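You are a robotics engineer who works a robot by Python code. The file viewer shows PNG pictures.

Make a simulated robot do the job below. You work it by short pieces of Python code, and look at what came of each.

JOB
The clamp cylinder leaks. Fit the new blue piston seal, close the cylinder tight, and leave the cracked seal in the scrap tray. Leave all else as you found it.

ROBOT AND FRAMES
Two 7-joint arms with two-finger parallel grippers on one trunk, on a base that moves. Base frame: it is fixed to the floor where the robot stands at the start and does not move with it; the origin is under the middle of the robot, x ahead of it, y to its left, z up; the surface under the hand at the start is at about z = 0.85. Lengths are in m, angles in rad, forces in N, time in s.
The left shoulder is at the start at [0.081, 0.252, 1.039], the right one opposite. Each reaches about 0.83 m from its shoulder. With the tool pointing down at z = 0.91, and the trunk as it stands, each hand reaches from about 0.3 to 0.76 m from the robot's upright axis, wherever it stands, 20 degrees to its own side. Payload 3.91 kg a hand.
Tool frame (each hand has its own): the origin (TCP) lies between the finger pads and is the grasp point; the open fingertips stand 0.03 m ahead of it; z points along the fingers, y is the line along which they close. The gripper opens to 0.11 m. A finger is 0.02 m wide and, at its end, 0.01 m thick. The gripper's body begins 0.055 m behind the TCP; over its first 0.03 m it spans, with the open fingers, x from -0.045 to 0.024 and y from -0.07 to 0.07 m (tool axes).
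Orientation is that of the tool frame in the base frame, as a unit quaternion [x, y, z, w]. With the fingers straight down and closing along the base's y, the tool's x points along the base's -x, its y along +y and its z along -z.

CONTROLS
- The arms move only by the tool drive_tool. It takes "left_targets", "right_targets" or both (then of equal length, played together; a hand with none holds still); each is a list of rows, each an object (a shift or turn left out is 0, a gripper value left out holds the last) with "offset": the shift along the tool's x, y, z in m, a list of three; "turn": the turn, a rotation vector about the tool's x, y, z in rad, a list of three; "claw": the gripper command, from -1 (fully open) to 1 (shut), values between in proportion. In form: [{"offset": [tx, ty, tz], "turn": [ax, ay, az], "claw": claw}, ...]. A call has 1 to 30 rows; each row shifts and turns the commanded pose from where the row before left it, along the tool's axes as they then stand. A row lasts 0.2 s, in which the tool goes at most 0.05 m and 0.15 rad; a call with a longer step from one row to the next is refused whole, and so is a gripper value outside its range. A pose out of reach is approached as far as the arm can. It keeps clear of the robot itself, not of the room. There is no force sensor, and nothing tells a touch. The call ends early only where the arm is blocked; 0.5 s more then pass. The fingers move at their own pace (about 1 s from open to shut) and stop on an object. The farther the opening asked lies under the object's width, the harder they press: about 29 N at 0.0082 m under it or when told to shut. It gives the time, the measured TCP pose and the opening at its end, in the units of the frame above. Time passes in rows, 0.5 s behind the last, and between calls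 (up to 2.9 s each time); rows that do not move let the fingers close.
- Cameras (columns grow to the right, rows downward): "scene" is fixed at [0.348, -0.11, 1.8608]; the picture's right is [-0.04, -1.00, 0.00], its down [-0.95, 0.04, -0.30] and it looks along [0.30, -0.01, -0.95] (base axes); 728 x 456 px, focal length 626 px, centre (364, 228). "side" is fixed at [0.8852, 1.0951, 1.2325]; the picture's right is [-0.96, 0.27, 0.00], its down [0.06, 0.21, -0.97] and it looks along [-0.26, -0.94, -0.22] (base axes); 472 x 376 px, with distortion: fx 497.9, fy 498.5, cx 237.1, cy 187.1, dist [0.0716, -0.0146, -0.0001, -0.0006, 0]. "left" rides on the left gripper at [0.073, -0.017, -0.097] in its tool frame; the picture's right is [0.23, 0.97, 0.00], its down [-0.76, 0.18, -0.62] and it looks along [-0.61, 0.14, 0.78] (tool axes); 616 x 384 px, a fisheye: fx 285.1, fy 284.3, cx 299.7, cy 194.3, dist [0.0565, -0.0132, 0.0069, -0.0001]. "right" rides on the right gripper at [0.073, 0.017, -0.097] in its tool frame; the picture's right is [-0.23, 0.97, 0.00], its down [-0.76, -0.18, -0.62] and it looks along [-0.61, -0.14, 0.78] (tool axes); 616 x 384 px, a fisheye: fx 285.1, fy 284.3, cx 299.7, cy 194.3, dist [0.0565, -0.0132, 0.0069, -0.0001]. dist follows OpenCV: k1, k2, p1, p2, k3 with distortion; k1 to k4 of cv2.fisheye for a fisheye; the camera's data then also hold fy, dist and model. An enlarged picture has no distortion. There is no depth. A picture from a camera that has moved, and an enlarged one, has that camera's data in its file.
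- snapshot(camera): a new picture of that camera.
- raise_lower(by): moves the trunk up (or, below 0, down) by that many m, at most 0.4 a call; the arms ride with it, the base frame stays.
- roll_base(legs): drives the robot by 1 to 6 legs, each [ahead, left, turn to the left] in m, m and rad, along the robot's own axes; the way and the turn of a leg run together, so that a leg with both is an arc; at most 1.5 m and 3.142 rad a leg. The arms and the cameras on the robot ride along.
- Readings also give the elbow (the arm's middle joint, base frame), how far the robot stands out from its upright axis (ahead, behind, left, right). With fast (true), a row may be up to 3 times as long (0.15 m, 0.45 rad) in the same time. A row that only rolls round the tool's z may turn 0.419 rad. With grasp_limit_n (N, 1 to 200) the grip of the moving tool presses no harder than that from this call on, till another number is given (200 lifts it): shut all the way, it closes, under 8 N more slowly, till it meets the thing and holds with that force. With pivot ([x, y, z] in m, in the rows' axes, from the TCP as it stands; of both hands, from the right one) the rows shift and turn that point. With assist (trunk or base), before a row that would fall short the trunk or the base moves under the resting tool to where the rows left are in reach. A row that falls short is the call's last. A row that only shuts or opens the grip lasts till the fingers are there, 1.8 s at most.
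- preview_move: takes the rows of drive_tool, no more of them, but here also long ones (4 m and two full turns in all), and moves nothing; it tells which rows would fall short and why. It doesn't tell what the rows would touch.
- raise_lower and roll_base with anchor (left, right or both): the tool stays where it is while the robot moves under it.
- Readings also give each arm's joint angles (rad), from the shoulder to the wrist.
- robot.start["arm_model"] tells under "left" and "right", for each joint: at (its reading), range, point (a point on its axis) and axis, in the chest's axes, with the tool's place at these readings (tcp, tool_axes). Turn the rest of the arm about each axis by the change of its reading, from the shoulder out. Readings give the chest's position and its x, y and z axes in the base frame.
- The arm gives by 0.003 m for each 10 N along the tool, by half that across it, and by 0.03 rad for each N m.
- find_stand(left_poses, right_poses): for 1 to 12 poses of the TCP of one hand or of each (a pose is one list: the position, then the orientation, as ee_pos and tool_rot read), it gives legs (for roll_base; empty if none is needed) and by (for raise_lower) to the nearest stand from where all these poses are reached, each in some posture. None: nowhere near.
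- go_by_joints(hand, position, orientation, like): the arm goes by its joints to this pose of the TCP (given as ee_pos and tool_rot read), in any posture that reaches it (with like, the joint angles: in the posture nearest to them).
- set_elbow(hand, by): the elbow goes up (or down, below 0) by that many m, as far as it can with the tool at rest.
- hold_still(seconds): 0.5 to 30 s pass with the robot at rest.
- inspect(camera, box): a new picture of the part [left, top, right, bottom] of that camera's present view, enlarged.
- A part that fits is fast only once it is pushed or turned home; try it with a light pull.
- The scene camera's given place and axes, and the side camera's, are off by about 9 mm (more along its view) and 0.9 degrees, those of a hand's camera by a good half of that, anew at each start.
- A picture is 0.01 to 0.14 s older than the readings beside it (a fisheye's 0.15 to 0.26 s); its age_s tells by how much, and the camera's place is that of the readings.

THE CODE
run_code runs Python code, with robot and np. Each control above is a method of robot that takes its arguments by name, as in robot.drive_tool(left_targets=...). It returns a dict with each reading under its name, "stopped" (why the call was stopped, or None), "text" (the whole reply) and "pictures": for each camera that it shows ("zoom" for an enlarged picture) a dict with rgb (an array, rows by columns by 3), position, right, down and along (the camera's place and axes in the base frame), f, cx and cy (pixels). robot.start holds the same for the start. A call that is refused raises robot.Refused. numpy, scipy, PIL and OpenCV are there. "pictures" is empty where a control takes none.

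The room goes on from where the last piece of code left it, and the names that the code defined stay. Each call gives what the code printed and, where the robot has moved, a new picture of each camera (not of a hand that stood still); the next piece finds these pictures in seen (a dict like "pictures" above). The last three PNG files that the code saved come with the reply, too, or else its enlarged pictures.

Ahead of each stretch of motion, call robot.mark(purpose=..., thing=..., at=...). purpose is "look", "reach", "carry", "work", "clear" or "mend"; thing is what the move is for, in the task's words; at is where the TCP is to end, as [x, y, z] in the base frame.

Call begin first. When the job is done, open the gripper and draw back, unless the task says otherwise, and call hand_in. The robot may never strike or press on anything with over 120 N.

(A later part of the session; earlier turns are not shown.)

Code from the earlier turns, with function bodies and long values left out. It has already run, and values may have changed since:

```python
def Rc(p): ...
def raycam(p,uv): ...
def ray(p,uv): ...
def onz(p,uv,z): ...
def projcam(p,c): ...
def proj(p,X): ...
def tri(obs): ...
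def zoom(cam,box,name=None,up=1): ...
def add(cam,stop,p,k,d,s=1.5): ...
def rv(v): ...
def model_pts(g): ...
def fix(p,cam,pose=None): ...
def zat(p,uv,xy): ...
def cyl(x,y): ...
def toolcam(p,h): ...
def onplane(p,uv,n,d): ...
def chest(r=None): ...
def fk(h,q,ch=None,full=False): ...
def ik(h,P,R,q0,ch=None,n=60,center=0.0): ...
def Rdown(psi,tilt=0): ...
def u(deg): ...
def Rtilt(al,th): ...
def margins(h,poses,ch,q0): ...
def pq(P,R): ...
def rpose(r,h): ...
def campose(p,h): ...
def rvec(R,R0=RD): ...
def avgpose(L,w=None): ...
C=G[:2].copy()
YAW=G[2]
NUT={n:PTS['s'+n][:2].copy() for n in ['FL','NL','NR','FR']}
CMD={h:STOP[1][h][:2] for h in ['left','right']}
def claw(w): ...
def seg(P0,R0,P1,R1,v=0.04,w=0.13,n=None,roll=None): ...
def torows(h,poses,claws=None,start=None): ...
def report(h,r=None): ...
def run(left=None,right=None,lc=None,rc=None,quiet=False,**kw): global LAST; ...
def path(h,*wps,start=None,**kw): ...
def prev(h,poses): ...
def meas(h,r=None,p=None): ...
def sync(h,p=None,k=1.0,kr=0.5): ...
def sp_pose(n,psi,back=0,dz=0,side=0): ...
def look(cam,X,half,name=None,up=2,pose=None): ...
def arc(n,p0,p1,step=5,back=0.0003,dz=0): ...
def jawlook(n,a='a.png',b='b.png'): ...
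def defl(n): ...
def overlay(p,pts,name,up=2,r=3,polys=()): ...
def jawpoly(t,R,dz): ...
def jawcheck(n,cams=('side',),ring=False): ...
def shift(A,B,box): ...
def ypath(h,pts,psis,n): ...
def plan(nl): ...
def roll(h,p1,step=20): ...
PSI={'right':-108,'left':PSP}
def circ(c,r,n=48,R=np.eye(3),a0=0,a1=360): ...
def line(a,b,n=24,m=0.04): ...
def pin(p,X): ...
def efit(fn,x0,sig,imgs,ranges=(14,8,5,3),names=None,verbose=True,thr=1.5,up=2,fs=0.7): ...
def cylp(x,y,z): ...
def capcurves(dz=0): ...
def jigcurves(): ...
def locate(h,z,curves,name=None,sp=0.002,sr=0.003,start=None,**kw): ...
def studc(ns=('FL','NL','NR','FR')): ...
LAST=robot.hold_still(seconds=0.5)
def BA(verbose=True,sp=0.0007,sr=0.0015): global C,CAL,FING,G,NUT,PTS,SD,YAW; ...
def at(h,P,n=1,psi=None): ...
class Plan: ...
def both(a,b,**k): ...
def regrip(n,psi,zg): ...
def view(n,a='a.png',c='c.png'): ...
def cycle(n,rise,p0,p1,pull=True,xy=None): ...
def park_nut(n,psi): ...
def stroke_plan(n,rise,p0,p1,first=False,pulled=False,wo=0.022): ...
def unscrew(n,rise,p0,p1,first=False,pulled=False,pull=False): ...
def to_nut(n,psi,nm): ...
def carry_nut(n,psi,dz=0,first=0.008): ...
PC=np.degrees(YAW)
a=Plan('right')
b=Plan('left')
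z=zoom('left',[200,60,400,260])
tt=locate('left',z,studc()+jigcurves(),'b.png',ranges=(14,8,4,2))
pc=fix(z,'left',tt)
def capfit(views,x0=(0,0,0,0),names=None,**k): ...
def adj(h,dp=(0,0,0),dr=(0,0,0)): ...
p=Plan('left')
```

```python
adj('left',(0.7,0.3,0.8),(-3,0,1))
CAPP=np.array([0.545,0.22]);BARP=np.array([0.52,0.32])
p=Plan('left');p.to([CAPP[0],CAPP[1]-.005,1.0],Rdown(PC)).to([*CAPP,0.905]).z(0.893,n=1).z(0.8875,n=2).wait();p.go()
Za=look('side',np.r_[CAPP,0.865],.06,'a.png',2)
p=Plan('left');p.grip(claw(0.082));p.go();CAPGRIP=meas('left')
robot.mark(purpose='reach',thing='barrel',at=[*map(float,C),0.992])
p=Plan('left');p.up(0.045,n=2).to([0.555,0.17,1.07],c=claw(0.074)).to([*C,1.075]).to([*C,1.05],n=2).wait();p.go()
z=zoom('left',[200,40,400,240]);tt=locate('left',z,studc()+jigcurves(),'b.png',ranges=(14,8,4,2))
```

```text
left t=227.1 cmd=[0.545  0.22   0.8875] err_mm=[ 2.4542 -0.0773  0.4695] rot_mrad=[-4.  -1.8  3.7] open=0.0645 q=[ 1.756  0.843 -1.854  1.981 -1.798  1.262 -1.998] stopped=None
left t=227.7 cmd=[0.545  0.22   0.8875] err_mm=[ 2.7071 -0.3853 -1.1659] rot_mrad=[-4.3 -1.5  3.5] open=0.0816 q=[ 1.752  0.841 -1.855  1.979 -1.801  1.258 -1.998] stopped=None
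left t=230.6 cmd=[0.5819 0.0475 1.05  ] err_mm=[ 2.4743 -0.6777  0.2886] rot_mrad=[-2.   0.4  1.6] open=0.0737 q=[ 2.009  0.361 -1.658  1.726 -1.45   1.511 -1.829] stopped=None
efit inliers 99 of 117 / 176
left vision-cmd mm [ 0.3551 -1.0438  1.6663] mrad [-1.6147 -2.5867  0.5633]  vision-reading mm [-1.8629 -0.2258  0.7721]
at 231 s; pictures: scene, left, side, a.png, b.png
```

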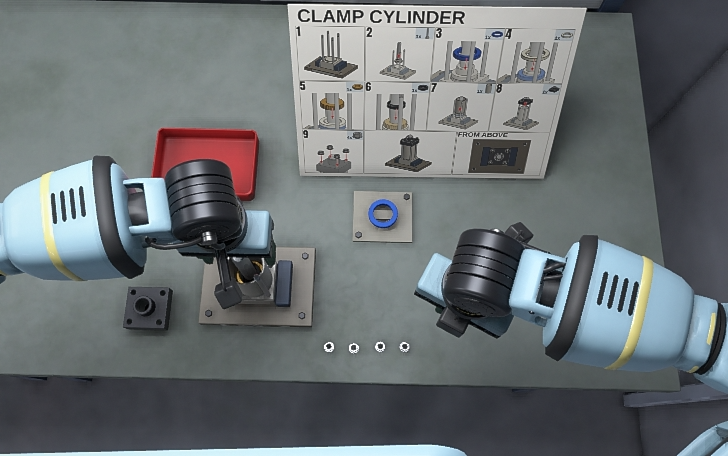

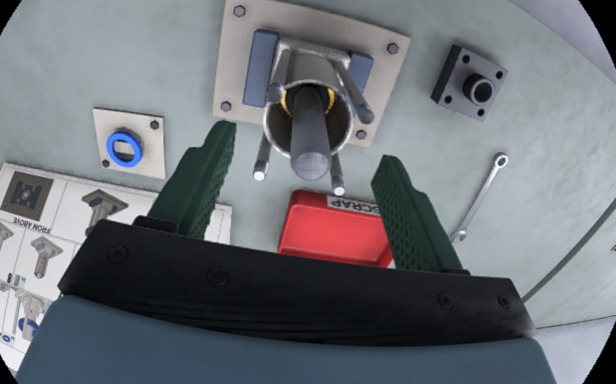

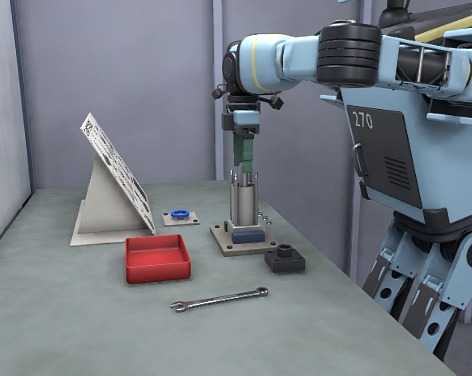

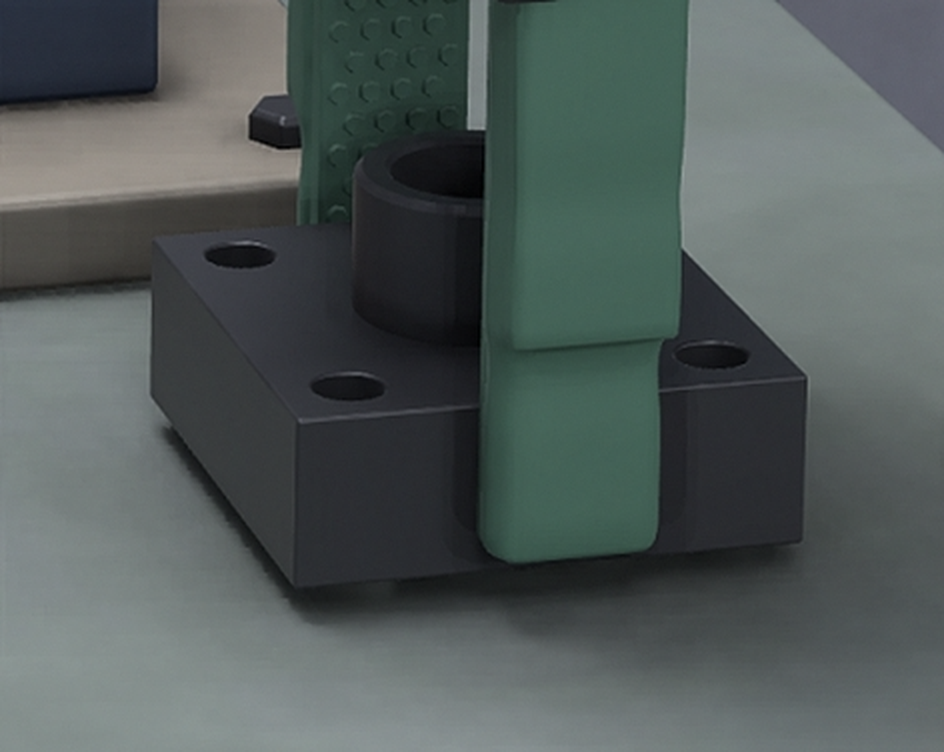

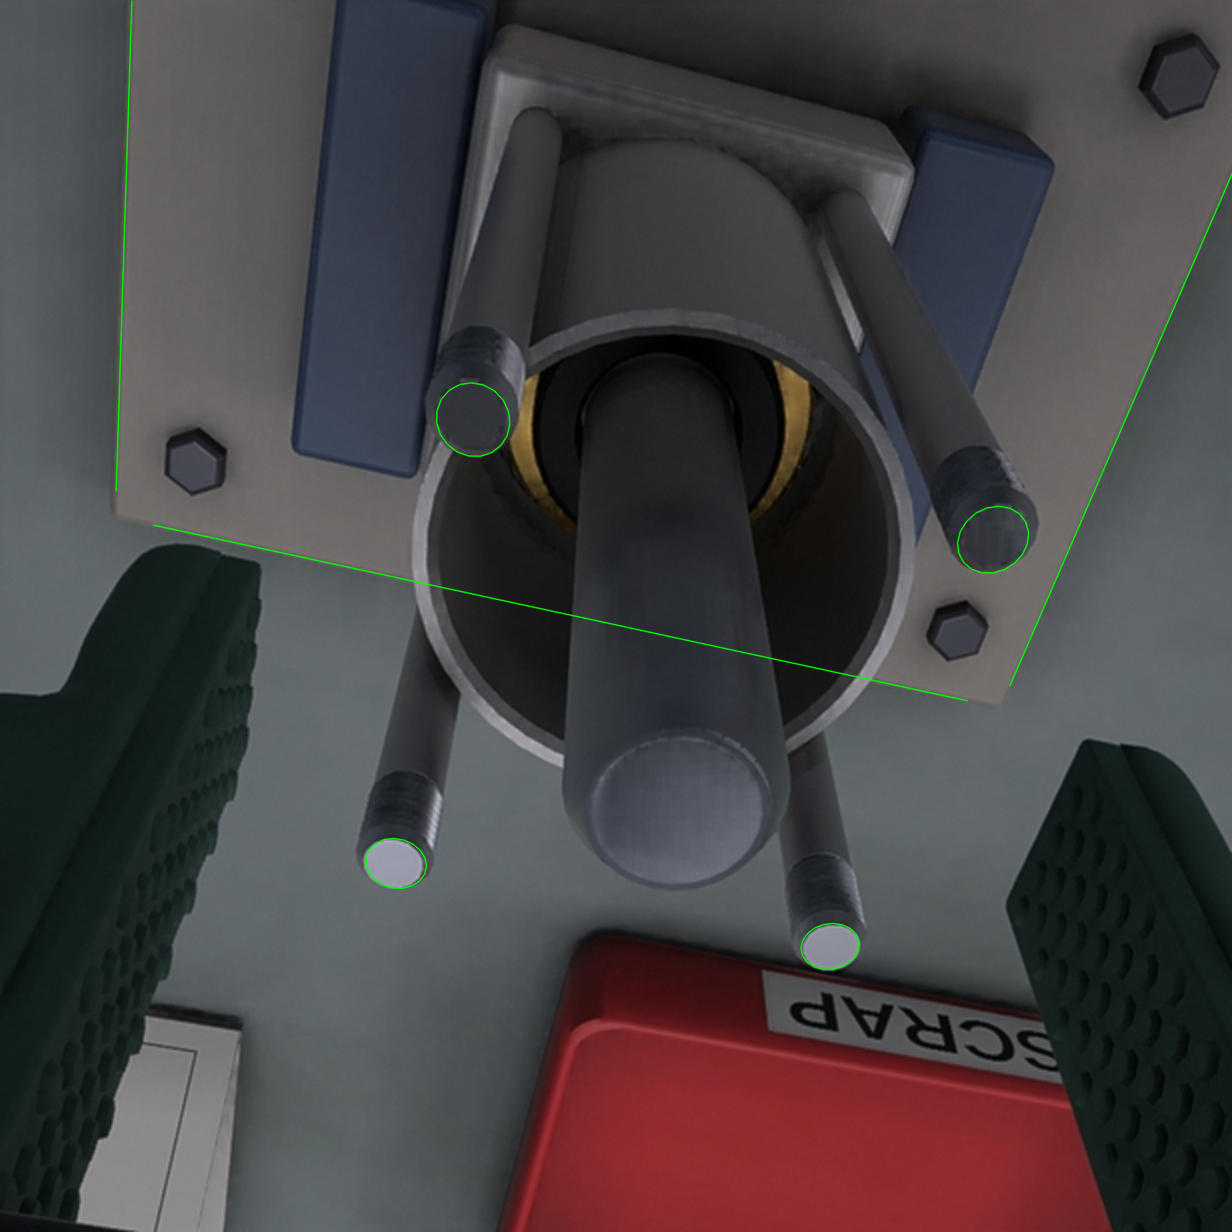

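```python
adj('left',(0.5,-0.7,0.8))
p=Plan('left');p.to([*C,1.005],n=2).z(0.992,n=2).grip(1);p.go()
z=zoom('left',[200,20,400,220]);BARGRIP=locate('left',z,studc()+jigcurves(),'a.png',ranges=(14,8,4,2),up=1)
robot.mark(purpose='carry',thing='barrel to the bench',at=[*map(float,BARP),0.947])
p=Plan('left');p.up(0.012,n=3);p.go()
look('side',np.r_[C,0.96],.11,'c.png',2);
```

```text
left t=232.8 cmd=[0.5819 0.0475 0.992 ] err_mm=[ 1.6605  0.0895 -0.7764] rot_mrad=[-0.2  3.6  3.6] open=0.0551 q=[ 1.915  0.363 -1.717  1.733 -1.553  1.433 -1.817] stopped=None
efit inliers 60 of 69 / 176
left vision-cmd mm [ 0.1397  0.6058 -1.2062] mrad [-3.9711 -0.2336  0.0746]  vision-reading mm [-0.5568  0.5103 -0.5743]
left t=233.7 cmd=[0.5819 0.0475 1.004 ] err_mm=[ 1.9349  0.816  -1.3837] rot_mrad=[-0.3  2.   3.2] open=0.0551 q=[ 1.93   0.365 -1.703  1.737 -1.536  1.45  -1.819] stopped=None
at 234 s; pictures: scene, left, side, a.png, c.png
```

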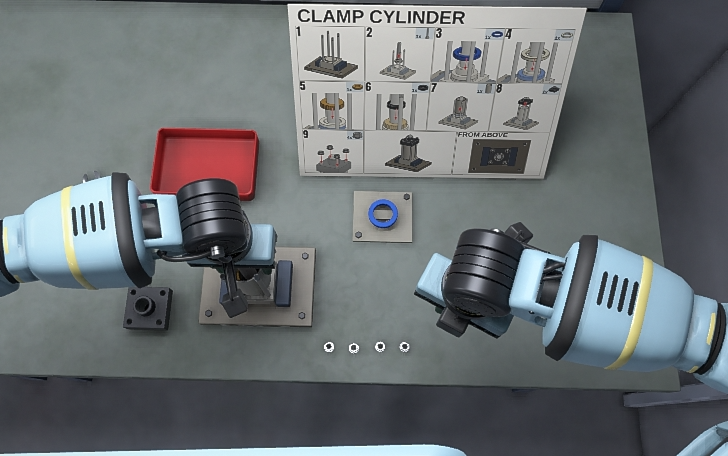

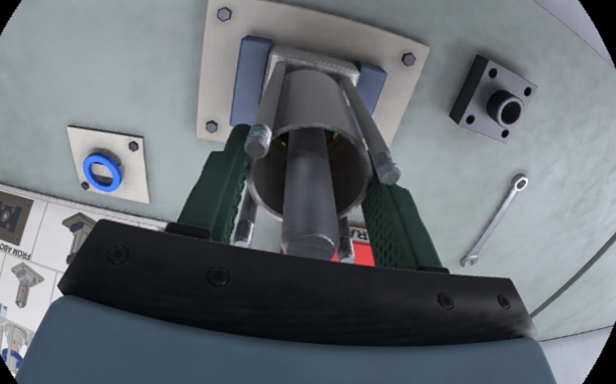

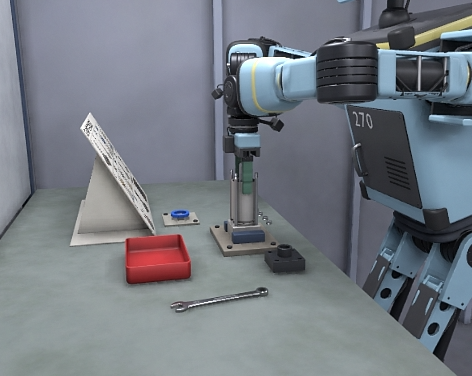

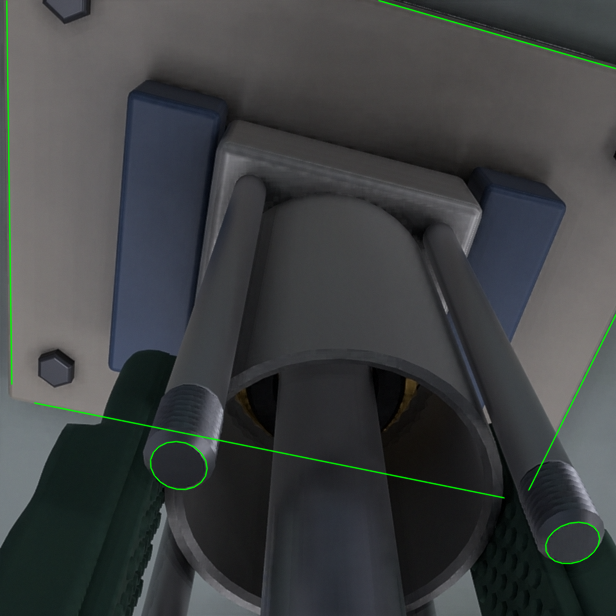

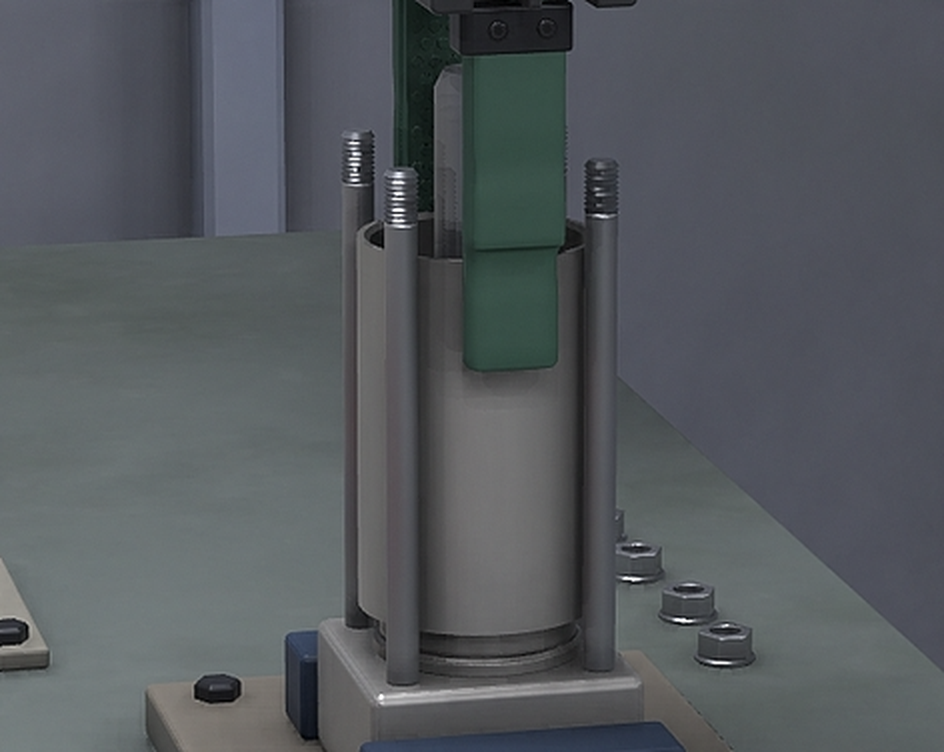

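```python
p=Plan('left');p.z(1.05,n=4).z(1.146,n=5).to([0.56,0.16,1.15]).to([BARP[0]+.005,BARP[1]-.02,1.06]).to([*BARP,0.97]).z(0.952,n=1).z(0.9452,n=2).wait();prev('left',p.P);p.go()
Za=look('side',np.r_[BARP,0.88],.08,'a.png',1)
Z8={}
Z8['si']=look('side',np.r_[C,0.92],.05,'b.png',3);Z8['sc']=look('scene',np.r_[C,0.92],.06,'c.png',2)
```

```text
left preview: every row is in reach
left t=238.7 cmd=[0.52   0.32   0.9452] err_mm=[1.4206 0.588  0.3333] rot_mrad=[ 2.  -0.   3.6] open=0.0551 q=[ 1.829  1.187 -1.777  2.122 -1.719  1.37  -2.231] stopped=None
at 239 s; pictures: scene, left, side, a.png, b.png, c.png
```

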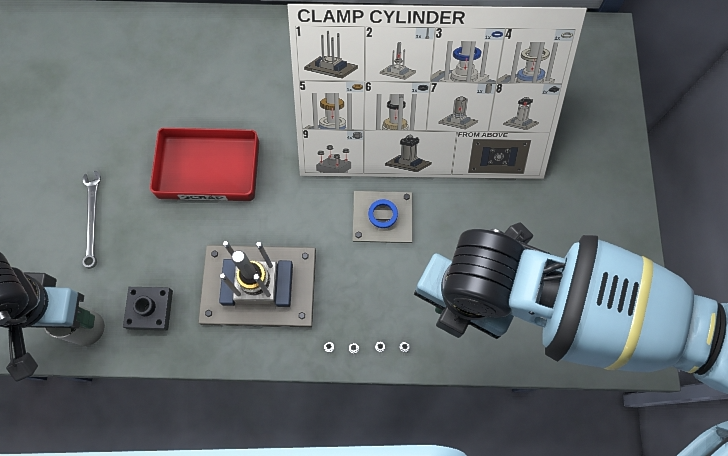

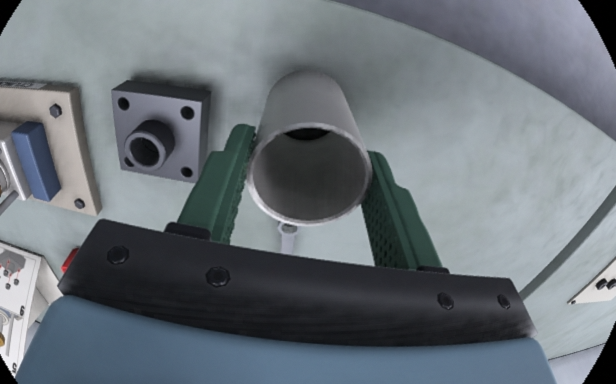

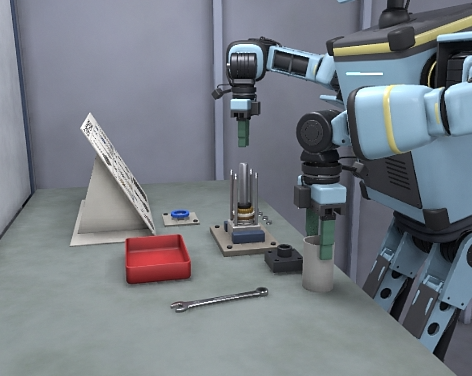

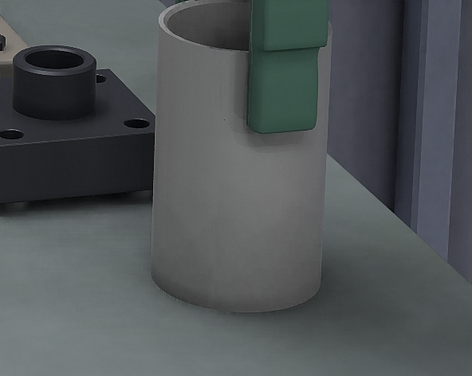

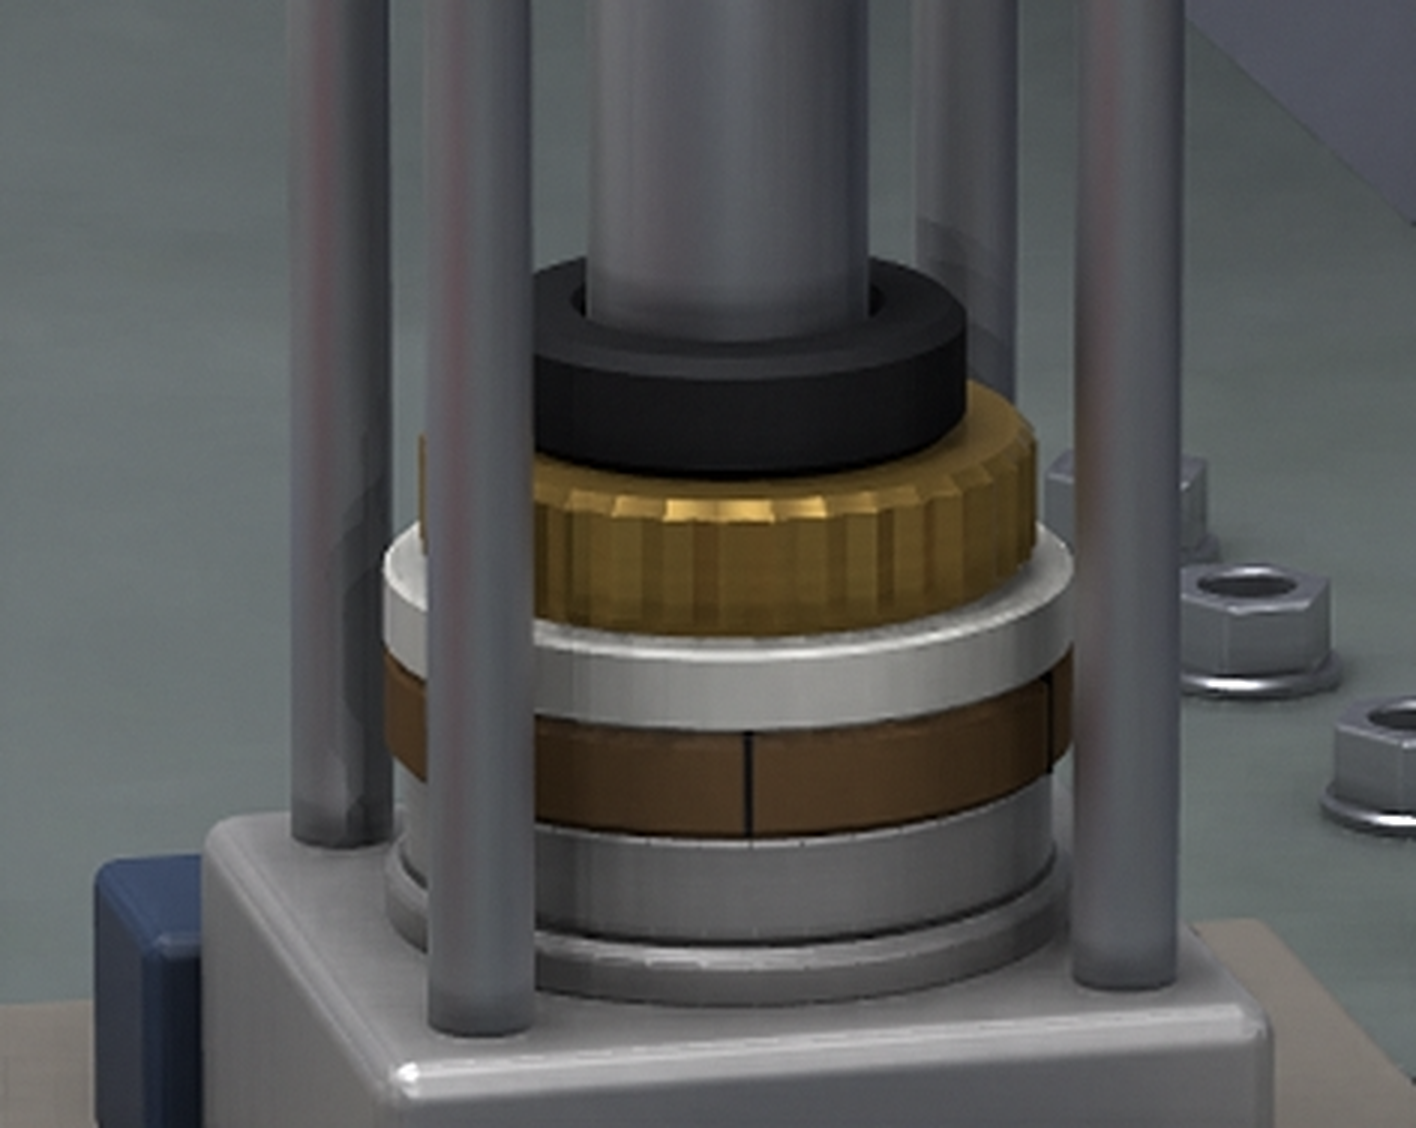

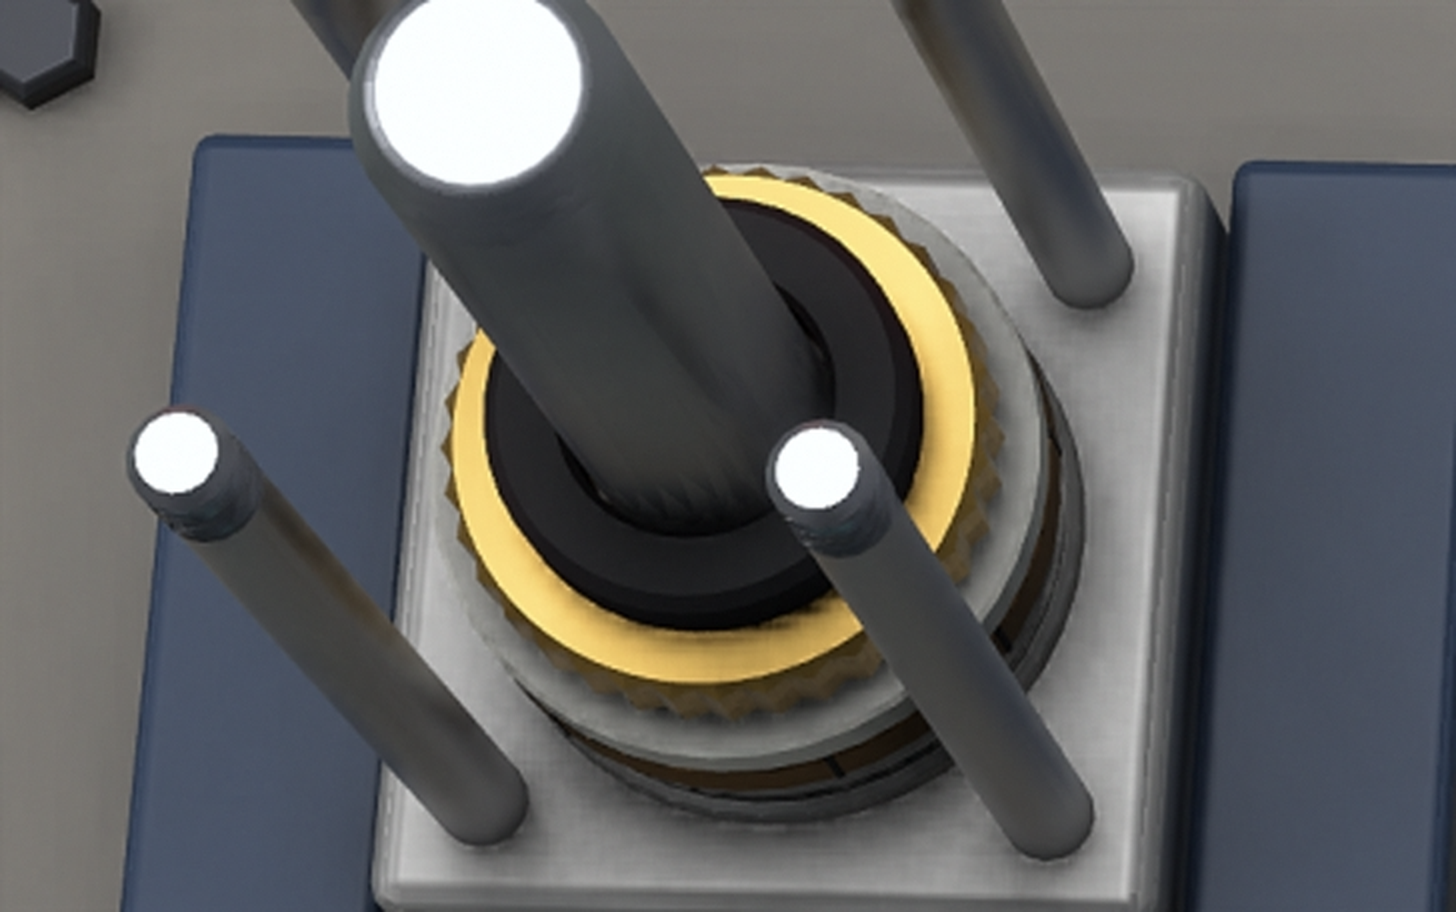

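```python
s=fix(Z8['si'],'side');dv=(s['position'][:2]-C);dv/=np.linalg.norm(dv)
def edge_r(uv): return abs(zat(s,np.array(uv)/3,C)[1])
rad=dict(rod=(edge_r((587,200))+edge_r((869,200)))/2,black=edge_r((966,350)),brass=(edge_r((419,480))+edge_r((1038,480)))/2,white=(edge_r((384,600))+edge_r((1074,600)))/2,seal=edge_r((385,700)),flange=(edge_r((400,810))+edge_r((1054,810)))/2,spig=edge_r((386,900)),blackin=(edge_r((571,300))+edge_r((884,300)))/2)
print({k:round(v*1e3,2) for k,v in rad.items()})
def zf(v,r): return round(zat(s,np.array([728,v])/3,C+dv*r)[0],4)
print('black top',zf(360,.016),'chamfer',zf(378,rad['black']),'low',zf(472,rad['black']),'bottom',zf(482,.016))
print('brass top',zf(498,.0205),'chamfer',zf(522,rad['brass']),'bottom',zf(636,rad['brass']))
print('white top',zf(654,.024),'bottom',zf(732,rad['white']))
print('seal bottom',zf(838,rad['seal']),'flange bottom',zf(944,rad['flange']),'spig top',zf(960,.024),'block',zf(1006,rad['spig']))
```

```text
{'rod': np.float64(9.99), 'black': np.float64(16.92), 'brass': np.float64(22.01), 'white': np.float64(24.58), 'seal': np.float64(24.44), 'flange': np.float64(23.37), 'spig': np.float64(24.44), 'blackin': np.float64(11.1)}
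black top 0.9407 chamfer 0.9397 low 0.9329 bottom 0.9319
brass top 0.932 chamfer 0.9307 bottom 0.9224
white top 0.9217 bottom 0.9162
seal bottom 0.9084 flange bottom 0.9003 spig top 0.8994 block 0.8961
at 239 s; pictures: none, as the robot has not moved
```

```python
q=np.array(LAST['right_joint angles']);_,_,pts,_=fk('right',q,full=True);t=fk('right',q)[0]
print([np.linalg.norm(pts[3]-pts[1]),np.linalg.norm(pts[5]-pts[3]),np.linalg.norm(t-pts[5])],pts[1],LAST['chest position'])
W=np.array([0.59,-0.16])
def tp(tip,al,th): R=Rtilt(al,th);return np.array(tip,float)-0.03*R[:,2],R
def follow(h,poses,q,center=.03):
    for P,R in poses: q,e=ik(h,P,R,q,n=12,center=center)
    q,e=ik(h,P,R,q,n=60,center=center);return q,e
def segdist(a,b,p): d=b-a;s=np.clip((p-a)@d/(d@d),0,1);return np.linalg.norm(a+s*d-p)
for al in (20,45,70):
    q=np.array(LAST['right_joint angles']);cur=CMD['right'];print('alpha',al)
    for nm,tip,a_,th in [('hi',[*W,1.01],al,55),('ring',[*W,.865],al,55),('hi',[*W,1.01],al,55),('park',[.6,-.42,.86],al,55),('seal',[.697,-.158,.87],80,55),('sealhi',[.697,-.158,1.02],80,55),('trayhi',[.782,.1,1.0],60,45)]+[('tray',[.782,.1,.868],a2,t2) for a2,t2 in [(60,42),(75,50),(90,50),(45,30)]]*(al==45):
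        T=tp(tip,a_,th);q,e=follow('right',seg(*cur,*T),q);cur=T;pts=fk('right',q,full=True)[2]
        print('  ',nm,a_,th,q.round(2),round(e,4),'elbow',pts[3].round(2),'wrist',pts[5].round(3),'rod dist',round(min(segdist(pts[3],pts[5],np.r_[NUT[k],z]) for k in NUT for z in (1.016,.98)),3))
```

```text
[np.float64(0.33420062954336816), np.float64(0.30860141526057316), np.float64(0.19000657701855664)] [ 0.1689 -0.2531  1.2138] [0.1507, -0.001, 1.2198]
alpha 20
   hi 20 55 [ 1.71  1.02 -1.71  2.48  0.34 -1.15 -1.75] 0.0 elbow [ 0.36 -0.52  1.18] wrist [ 0.421 -0.222  1.136] rod dist 0.307
   ring 20 55 [ 1.24  0.95 -1.67  2.23 -0.11 -1.   -1.68] 0.0 elbow [ 0.34 -0.51  1.08] wrist [ 0.421 -0.222  0.991] rod dist 0.283
   hi 20 55 [ 1.51  1.03 -1.5   2.48  0.36 -1.19 -1.86] 0.0 elbow [ 0.35 -0.52  1.15] wrist [ 0.421 -0.222  1.136] rod dist 0.307
   park 20 55 [ 1.01  1.49 -1.41  1.92 -0.38 -0.16 -1.43] 0.0 elbow [ 0.21 -0.58  1.17] wrist [ 0.431 -0.482  0.986] rod dist 0.523
   seal 80 55 [ 1.61  0.75 -1.82  1.28 -0.49  0.71 -1.6 ] 0.0 elbow [ 0.42 -0.46  1.14] wrist [ 0.666 -0.336  0.996] rod dist 0.364
   sealhi 80 55 [ 1.81  0.88 -1.67  1.51 -0.73  0.83 -1.18] 0.0 elbow [ 0.4  -0.49  1.19] wrist [ 0.666 -0.336  1.146] rod dist 0.387
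   trayhi 60 45 [ 1.88  0.11 -1.78  1.07 -1.34  0.61 -0.18] 0.0 elbow [ 0.5  -0.26  1.21] wrist [ 0.704 -0.035  1.156] rod dist 0.181
alpha 45
   hi 45 55 [ 1.76  1.2  -1.74  2.34  0.76 -0.56 -2.4 ] 0.0 elbow [ 0.32 -0.55  1.19] wrist [ 0.463 -0.288  1.136] rod dist 0.348
   ring 45 55 [ 1.36  1.08 -1.73  2.1   0.16 -0.4  -2.1 ] 0.0 elbow [ 0.33 -0.53  1.12] wrist [ 0.463 -0.288  0.991] rod dist 0.327
   hi 45 55 [ 1.83  1.19 -1.81  2.34  0.74 -0.55 -2.36] 0.0 elbow [ 0.32 -0.55  1.2 ] wrist [ 0.463 -0.288  1.136] rod dist 0.348
   park 45 55 [ 1.38  1.44 -1.74  1.64 -0.21  0.43 -1.81] 0.0 elbow [ 0.23 -0.58  1.17] wrist [ 0.473 -0.548  0.986] rod dist 0.579
   seal 80 55 [ 1.47  0.76 -1.58  1.28 -0.72  0.77 -1.47] 0.0 elbow [ 0.41 -0.46  1.11] wrist [ 0.666 -0.336  0.996] rod dist 0.364
   sealhi 80 55 [ 1.69  0.88 -1.49  1.51 -0.86  0.89 -1.1 ] 0.0 elbow [ 0.4  -0.49  1.17] wrist [ 0.666 -0.335  1.146] rod dist 0.387
   trayhi 60 45 [ 1.82  0.12 -1.67  1.07 -1.46  0.67 -0.16] 0.0 elbow [ 0.5  -0.27  1.19] wrist [ 0.704 -0.035  1.156] rod dist 0.181
   tray 60 42 [ 1.56  0.01 -1.59  0.8  -1.53  0.63 -0.37] 0.0 elbow [ 0.49 -0.23  1.11] wrist [ 0.708 -0.028  1.032] rod dist 0.11
   tray 75 50 [ 1.46 -0.07 -1.3   0.51 -1.23  0.8  -1.14] 0.0 elbow [ 0.47 -0.2   1.09] wrist [ 0.739 -0.063  1.009] rod dist 0.139
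   tray 90 50 [ 1.44 -0.09 -1.19  0.46 -1.23  1.06 -1.4 ] 0.0455 elbow [ 0.47 -0.2   1.09] wrist [ 0.743 -0.072  1.005] rod dist 0.145
   tray 45 30 [ 1.6  -0.4  -1.8   0.03 -1.24  0.83 -0.45] 0.034 elbow [ 0.45 -0.1   1.13] wrist [0.732 0.005 1.051] rod dist 0.087
alpha 70
   hi 70 55 [ 2.35  1.04 -2.42  2.08 -0.54  0.27 -1.17] 0.0 elbow [ 0.34 -0.53  1.28] wrist [ 0.528 -0.329  1.136] rod dist 0.376
   ring 70 55 [ 1.61  1.03 -1.94  1.87 -0.8   0.25 -1.26] 0.0 elbow [ 0.35 -0.53  1.15] wrist [ 0.528 -0.329  0.991] rod dist 0.356
   hi 70 55 [ 1.86  1.17 -1.8   2.08 -1.15  0.48 -0.68] 0.0 elbow [ 0.32 -0.55  1.2 ] wrist [ 0.528 -0.329  1.136] rod dist 0.376
   park 70 55 [ 1.21  1.27 -1.41  1.28 -0.49  1.01 -1.84] 0.0 elbow [ 0.27 -0.56  1.14] wrist [ 0.538 -0.589  0.986] rod dist 0.614
   seal 80 55 [ 1.37  0.76 -1.41  1.28 -0.88  0.83 -1.39] 0.0 elbow [ 0.4  -0.46  1.09] wrist [ 0.666 -0.336  0.996] rod dist 0.364
   sealhi 80 55 [ 1.6   0.87 -1.36  1.51 -0.96  0.94 -1.05] 0.0 elbow [ 0.4  -0.49  1.15] wrist [ 0.666 -0.335  1.146] rod dist 0.387
   trayhi 60 45 [ 1.78  0.12 -1.59  1.07 -1.54  0.72 -0.15] 0.0 elbow [ 0.5  -0.27  1.18] wrist [ 0.704 -0.035  1.156] rod dist 0.181
at 239 s; pictures: none, as the robot has not moved
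```

```python
W=np.array([0.60,-0.115]);TH=60;AL=40
a=Plan('right');T=tp([0.555,-0.235,0.94],30,TH);a.to(*T,w=0.14);a.psi=None
b=Plan('left');b.grip(claw(0.074)).up(0.05,n=2).yaw_to([0.55,0.22,1.09],35,c=claw(0.036)).yaw_to([*C,1.085],PC+90).wait()
print(len(a.P),len(b.P));prev('right',a.P);prev('left',b.P)
c0=CMD['right'];CMD['right']=a.cur
t=Plan('right');t.to(*tp([*W,.89],AL,TH)).to(*tp([*W,1.01],AL,TH)).to(*tp([.6,-.385,1.0],15,TH)).to(*tp([.6,-.385,.861],15,TH));CMD['right']=c0
prev('right',a.P+t.P)
c0=CMD['left'];CMD['left']=b.cur;t=Plan('left');t.psi=b.psi;t.z(1.049).z(1.176).yaw_to([*W,1.17],170).yaw_to([*W,1.0],220).roll(-70);CMD['left']=c0;prev('left',b.P+t.P)
```

```text
11 16
right preview: right hand would fall short: row 7, 8, 9 (row 7: joint 4 at its end (1 is at the shoulder); short by 0.007 m and 0.105 rad; another posture of the arm reaches the last pose; with assist the robot looks for a place from which the rows are in reach)
left preview: every row is in reach
right preview: right hand would fall short: row 7, 8, 9 (row 7: joint 4 at its end (1 is at the shoulder); short by 0.007 m and 0.105 rad; another posture of the arm reaches the last pose; with assist the robot looks for a place from which the rows are in reach)
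left preview: every row is in reach
at 239 s; pictures: scene, side
```

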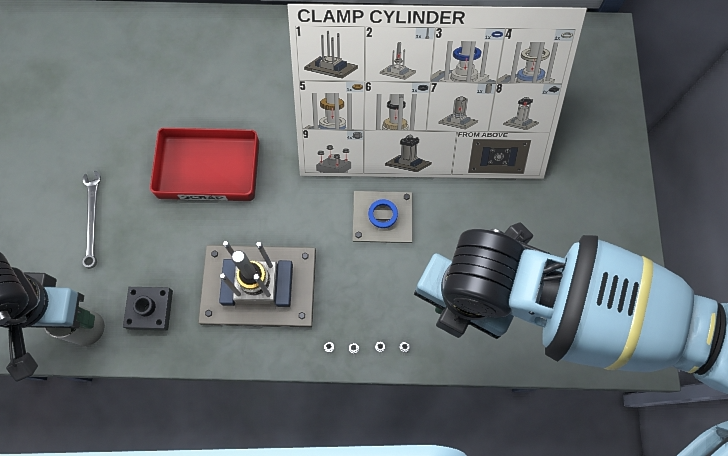

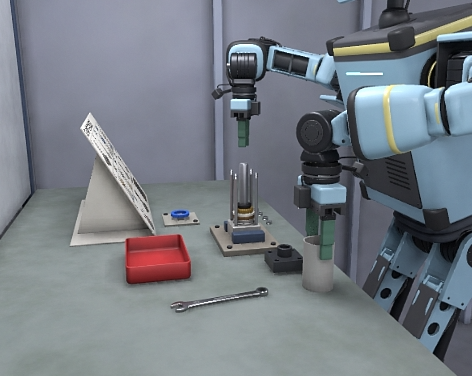

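```python
a=Plan('right');a.to(*tp([0.565,-0.25,0.96],0,25),w=0.14).to(*tp([0.585,-0.24,0.92],30,TH),w=0.14);a.psi=None
prev('right',a.P)
c0=CMD['right'];CMD['right']=a.cur
t=Plan('right');t.to(*tp([*W,.89],AL,TH)).to(*tp([*W,1.005],AL,TH)).to(*tp([.61,-.25,1.0],30,TH)).to(*tp([.6,-.385,.90],15,TH)).to(*tp([.6,-.385,.861],15,TH));CMD['right']=c0
prev('right',a.P+t.P)
CMD['right']=a.cur
t=Plan('right');t.to(*tp([*W,.89],AL,TH)).to(*tp([*W,1.005],AL,TH)).to(*tp([.70,-.06,1.0],60,55)).to(*tp([.782,.1,.96],60,45)).to(*tp([.782,.1,.868],60,42)).to(*tp([.782,.1,.95],60,45)).to(*tp([.71,-.14,.95],55,TH)).to(*tp([.697,-.158,.87],50,TH)).to(*tp([.697,-.158,1.0],50,TH)).to(*tp([*W,1.005],AL,TH));CMD['right']=c0
prev('right',a.P+t.P)
```

```text
right preview: every row is in reach
right preview: every row is in reach
right preview: every row is in reach
at 239 s; pictures: scene, side
```

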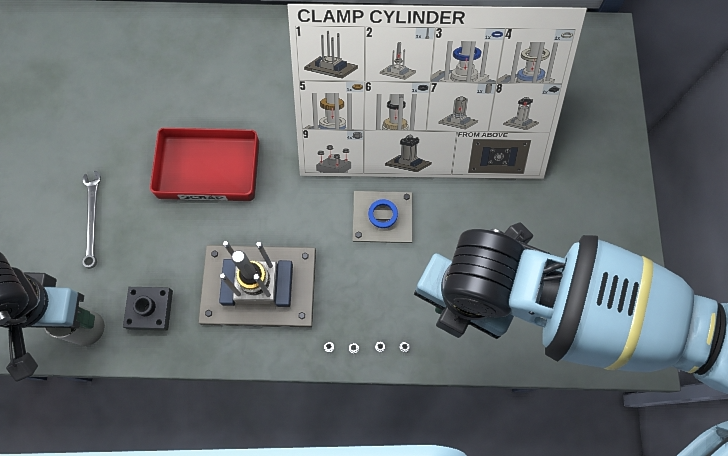

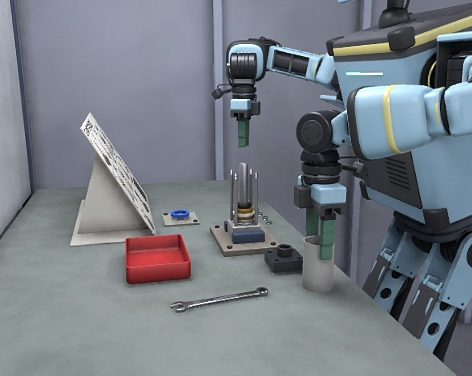

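```python
a=Plan('right');a.wait(2).to(*tp([0.565,-0.25,0.96],0,25),w=0.14,c=claw(0.05)).to(*tp([0.585,-0.24,0.92],30,TH),w=0.14);a.psi=None
b=Plan('left');b.grip(claw(0.074)).up(0.05,n=2).yaw_to([0.55,0.22,1.09],35,c=claw(0.036)).yaw_to([*C,1.085],PC+90).wait()
robot.mark(purpose='reach',thing='piston rod',at=[*map(float,C),1.049])
both(a,b)
z=zoom('left',[200,20,400,220]);tt=locate('left',z,studc()+jigcurves(),'b.png',ranges=(14,8,4,2),up=1)
def rodfit(views,x0,names=None,sig=(.002,.002,.0004),**k):
    return efit(lambda x:[(p,[circ(x,.0077)]) for p in views],x0,sig,views,names=names,**k)
ROD=rodfit([fix(z,'left',tt)],np.r_[C,G[8]],names=['c.png'],up=1);print(ROD,ROD[:2]-C)
```

```text
left t=242.6 cmd=[0.5819 0.0475 1.085 ] err_mm=[ 0.213   0.9537 -1.4114] rot_mrad=[2.9 2.9 2.5] open=0.0359 q=[ 2.096  0.36  -1.655  1.721 -1.368  1.538 -0.264] stopped=None
right t=242.6 cmd=[ 0.5625 -0.253   0.935 ] err_mm=[-0.1132  0.6219  0.1691] rot_mrad=[-1.8  1.8 -3.4] open=0.0502 q=[ 1.681  1.302 -2.053  2.288 -0.239 -0.532 -1.566] stopped=None
efit inliers 81 of 98 / 176
left vision-cmd mm [-0.4765 -2.1043 -0.1869] mrad [6.1526 4.4813 3.3924]  vision-reading mm [-0.1499 -2.5196  0.2511]
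efit inliers 37 of 48 / 48
[0.5819 0.048  1.0337] [-0.      0.0005]
at 243 s; pictures: scene, right, left, side, b.png, c.png
```

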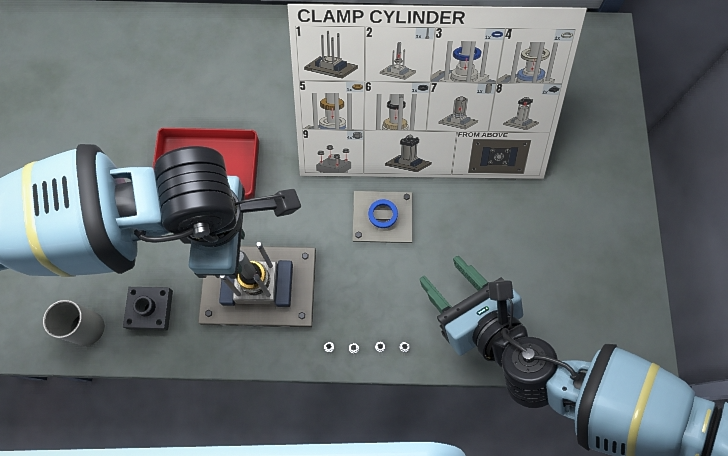

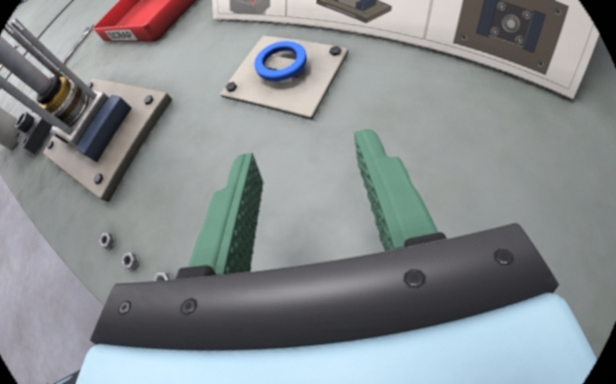

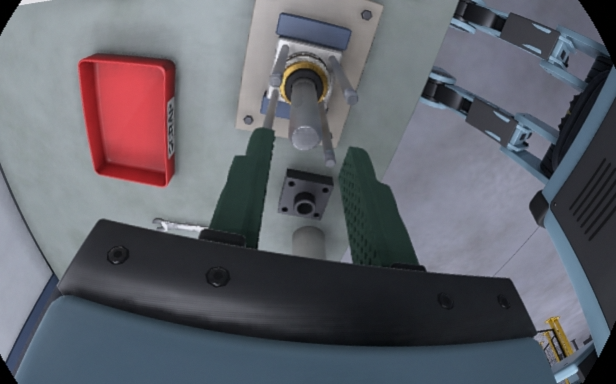

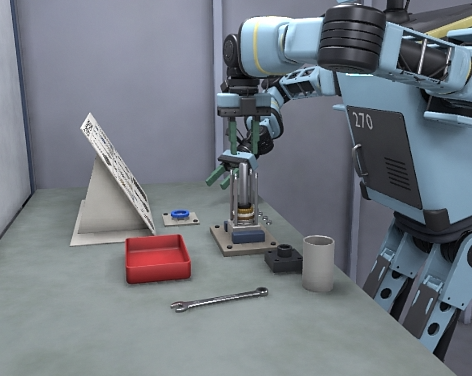

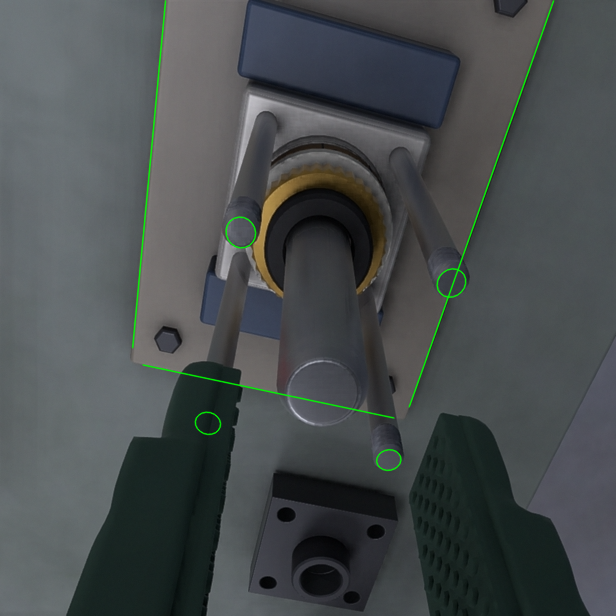

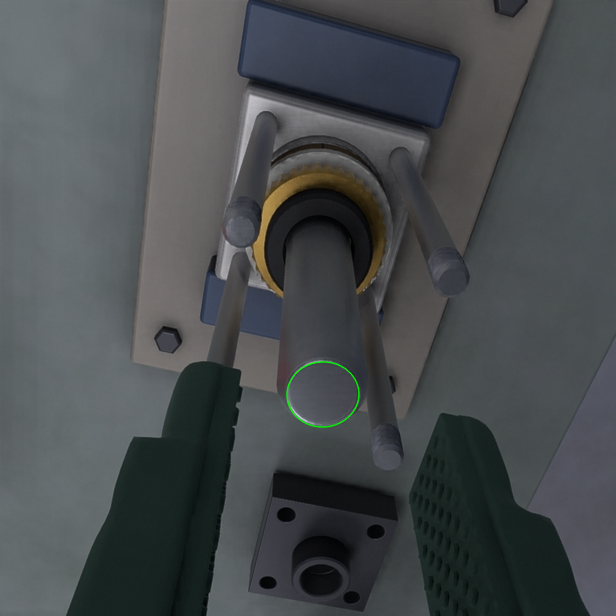

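```python
adj('left',(-0.3,-1.3,-0.5),(2,2,2))
p=Plan('left');p.to([*C,1.058],Rdown(PC+90),n=2).z(1.049,n=2).grip(1);p.go()
z=zoom('left',[200,20,400,220]);RODGRIP=locate('left',z,studc()+jigcurves(),'a.png',ranges=(14,8,4,2),up=1)
robot.mark(purpose='carry',thing='piston to the bench',at=[*map(float,W),1.0])
p=Plan('left');p.up(0.007,n=3);p.go()
look('side',np.r_[C,0.96],.11,'c.png',2);
```

```text
left t=244.2 cmd=[0.5819 0.0475 1.049 ] err_mm=[ 0.6461  2.2655 -1.2013] rot_mrad=[-3.1 -2.8 -5.4] open=0.0193 q=[ 2.039  0.372 -1.689  1.747 -1.436  1.482 -0.257] stopped=None
efit inliers 71 of 87 / 176
left vision-cmd mm [-0.5151  1.6049 -0.3441] mrad [-3.4718 -5.2259 -9.5103]  vision-reading mm [-0.2937  0.0619  0.6051]
left t=245.3 cmd=[0.5819 0.0475 1.056 ] err_mm=[-0.0928  1.5069 -2.7045] rot_mrad=[-1.8 -4.1 -5.8] open=0.0195 q=[ 2.047  0.368 -1.682  1.745 -1.428  1.491 -0.257] stopped=None
at 245 s; pictures: scene, left, side, a.png, c.png
```

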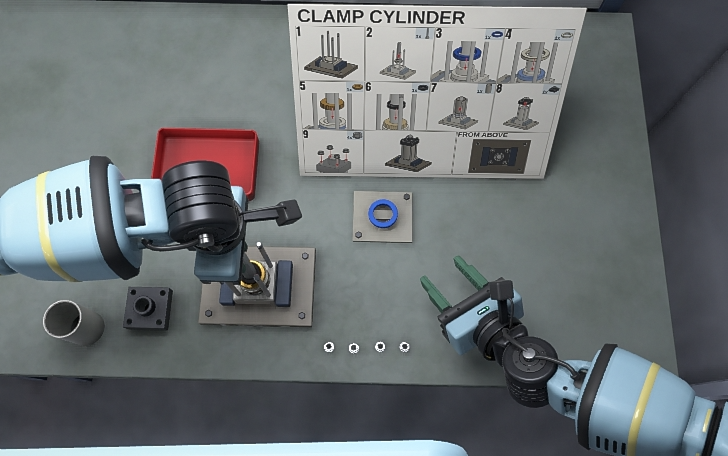

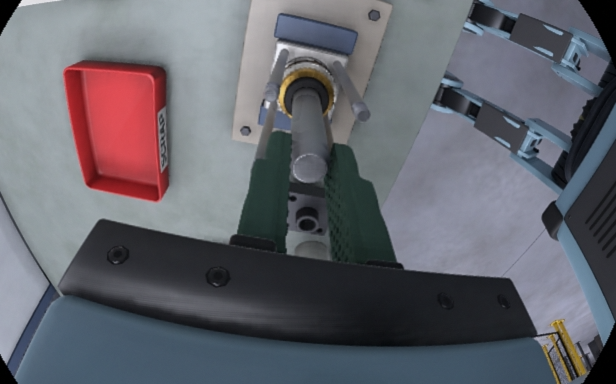

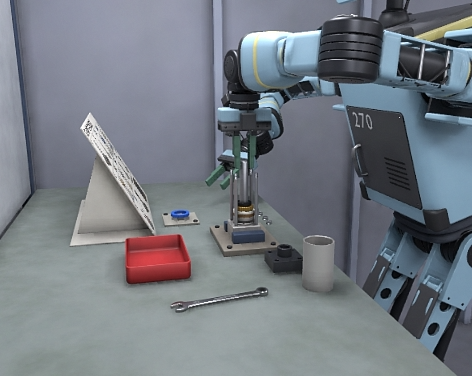

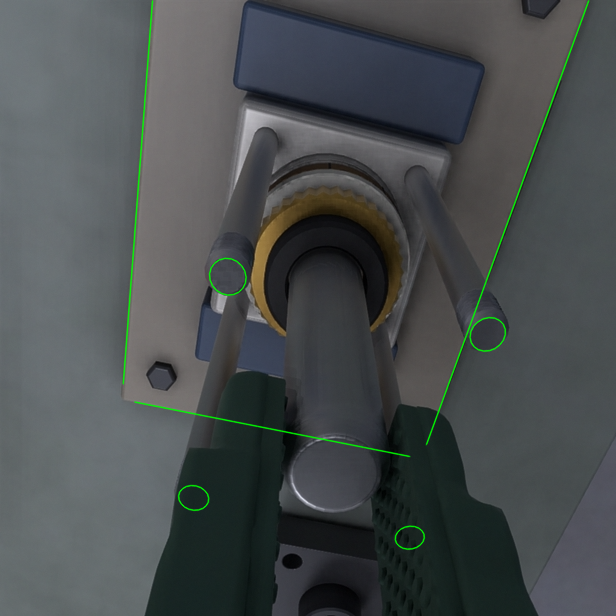

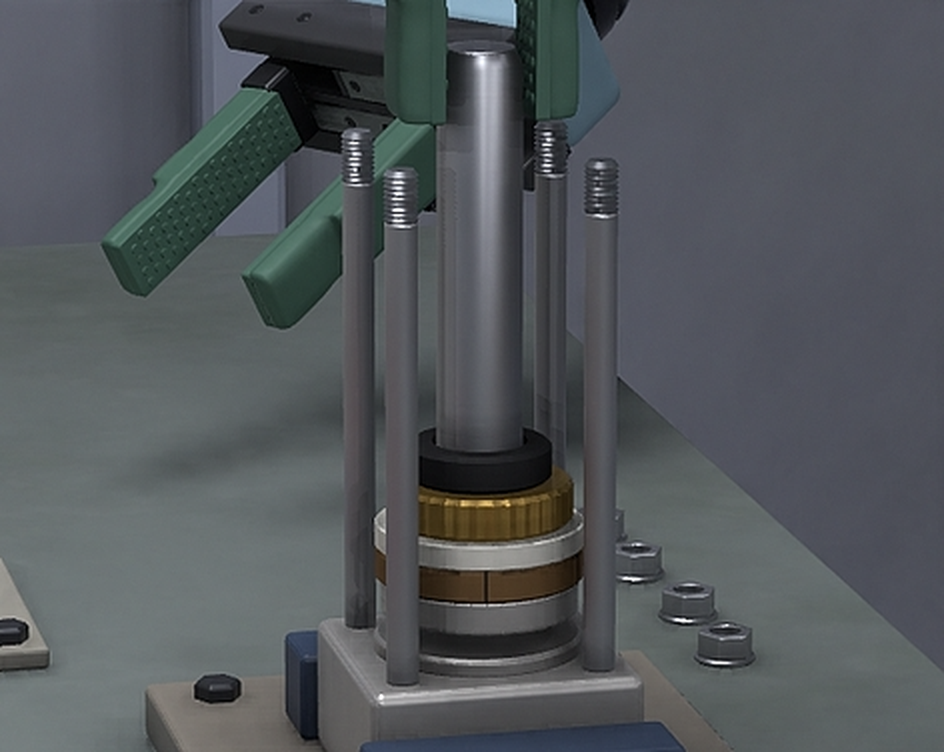

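```python
adj('left',(0,1.2,0),(-2,-2,-3))
p=Plan('left');p.to([*C,1.075],n=2).z(1.18,n=5).yaw_to([0.595,-0.08,1.18],160).yaw_to([*W,1.15],180).yaw_to([*W,1.02],220).z(1.006,n=2).z(0.9995,n=2).wait();prev('left',p.P);p.go()
Z9={}
Z9['si']=look('side',np.r_[W,0.87],.05,'a.png',3);Z9['si2']=look('side',np.r_[W,0.94],.13,'b.png',2);Z9['r']=look('right',np.r_[W,0.88],.06,'c.png',2)
```

```text
left preview: every row is in reach
left t=251.3 cmd=[ 0.6    -0.115   0.9995] err_mm=[ 1.7052  1.2112 -0.8573] rot_mrad=[-3.9 -2.4 -1.1] open=0.0195 q=[ 2.089 -0.192 -1.977  1.182 -1.187  1.253  1.965] stopped=None
at 251 s; pictures: scene, left, side, a.png, b.png, c.png
```

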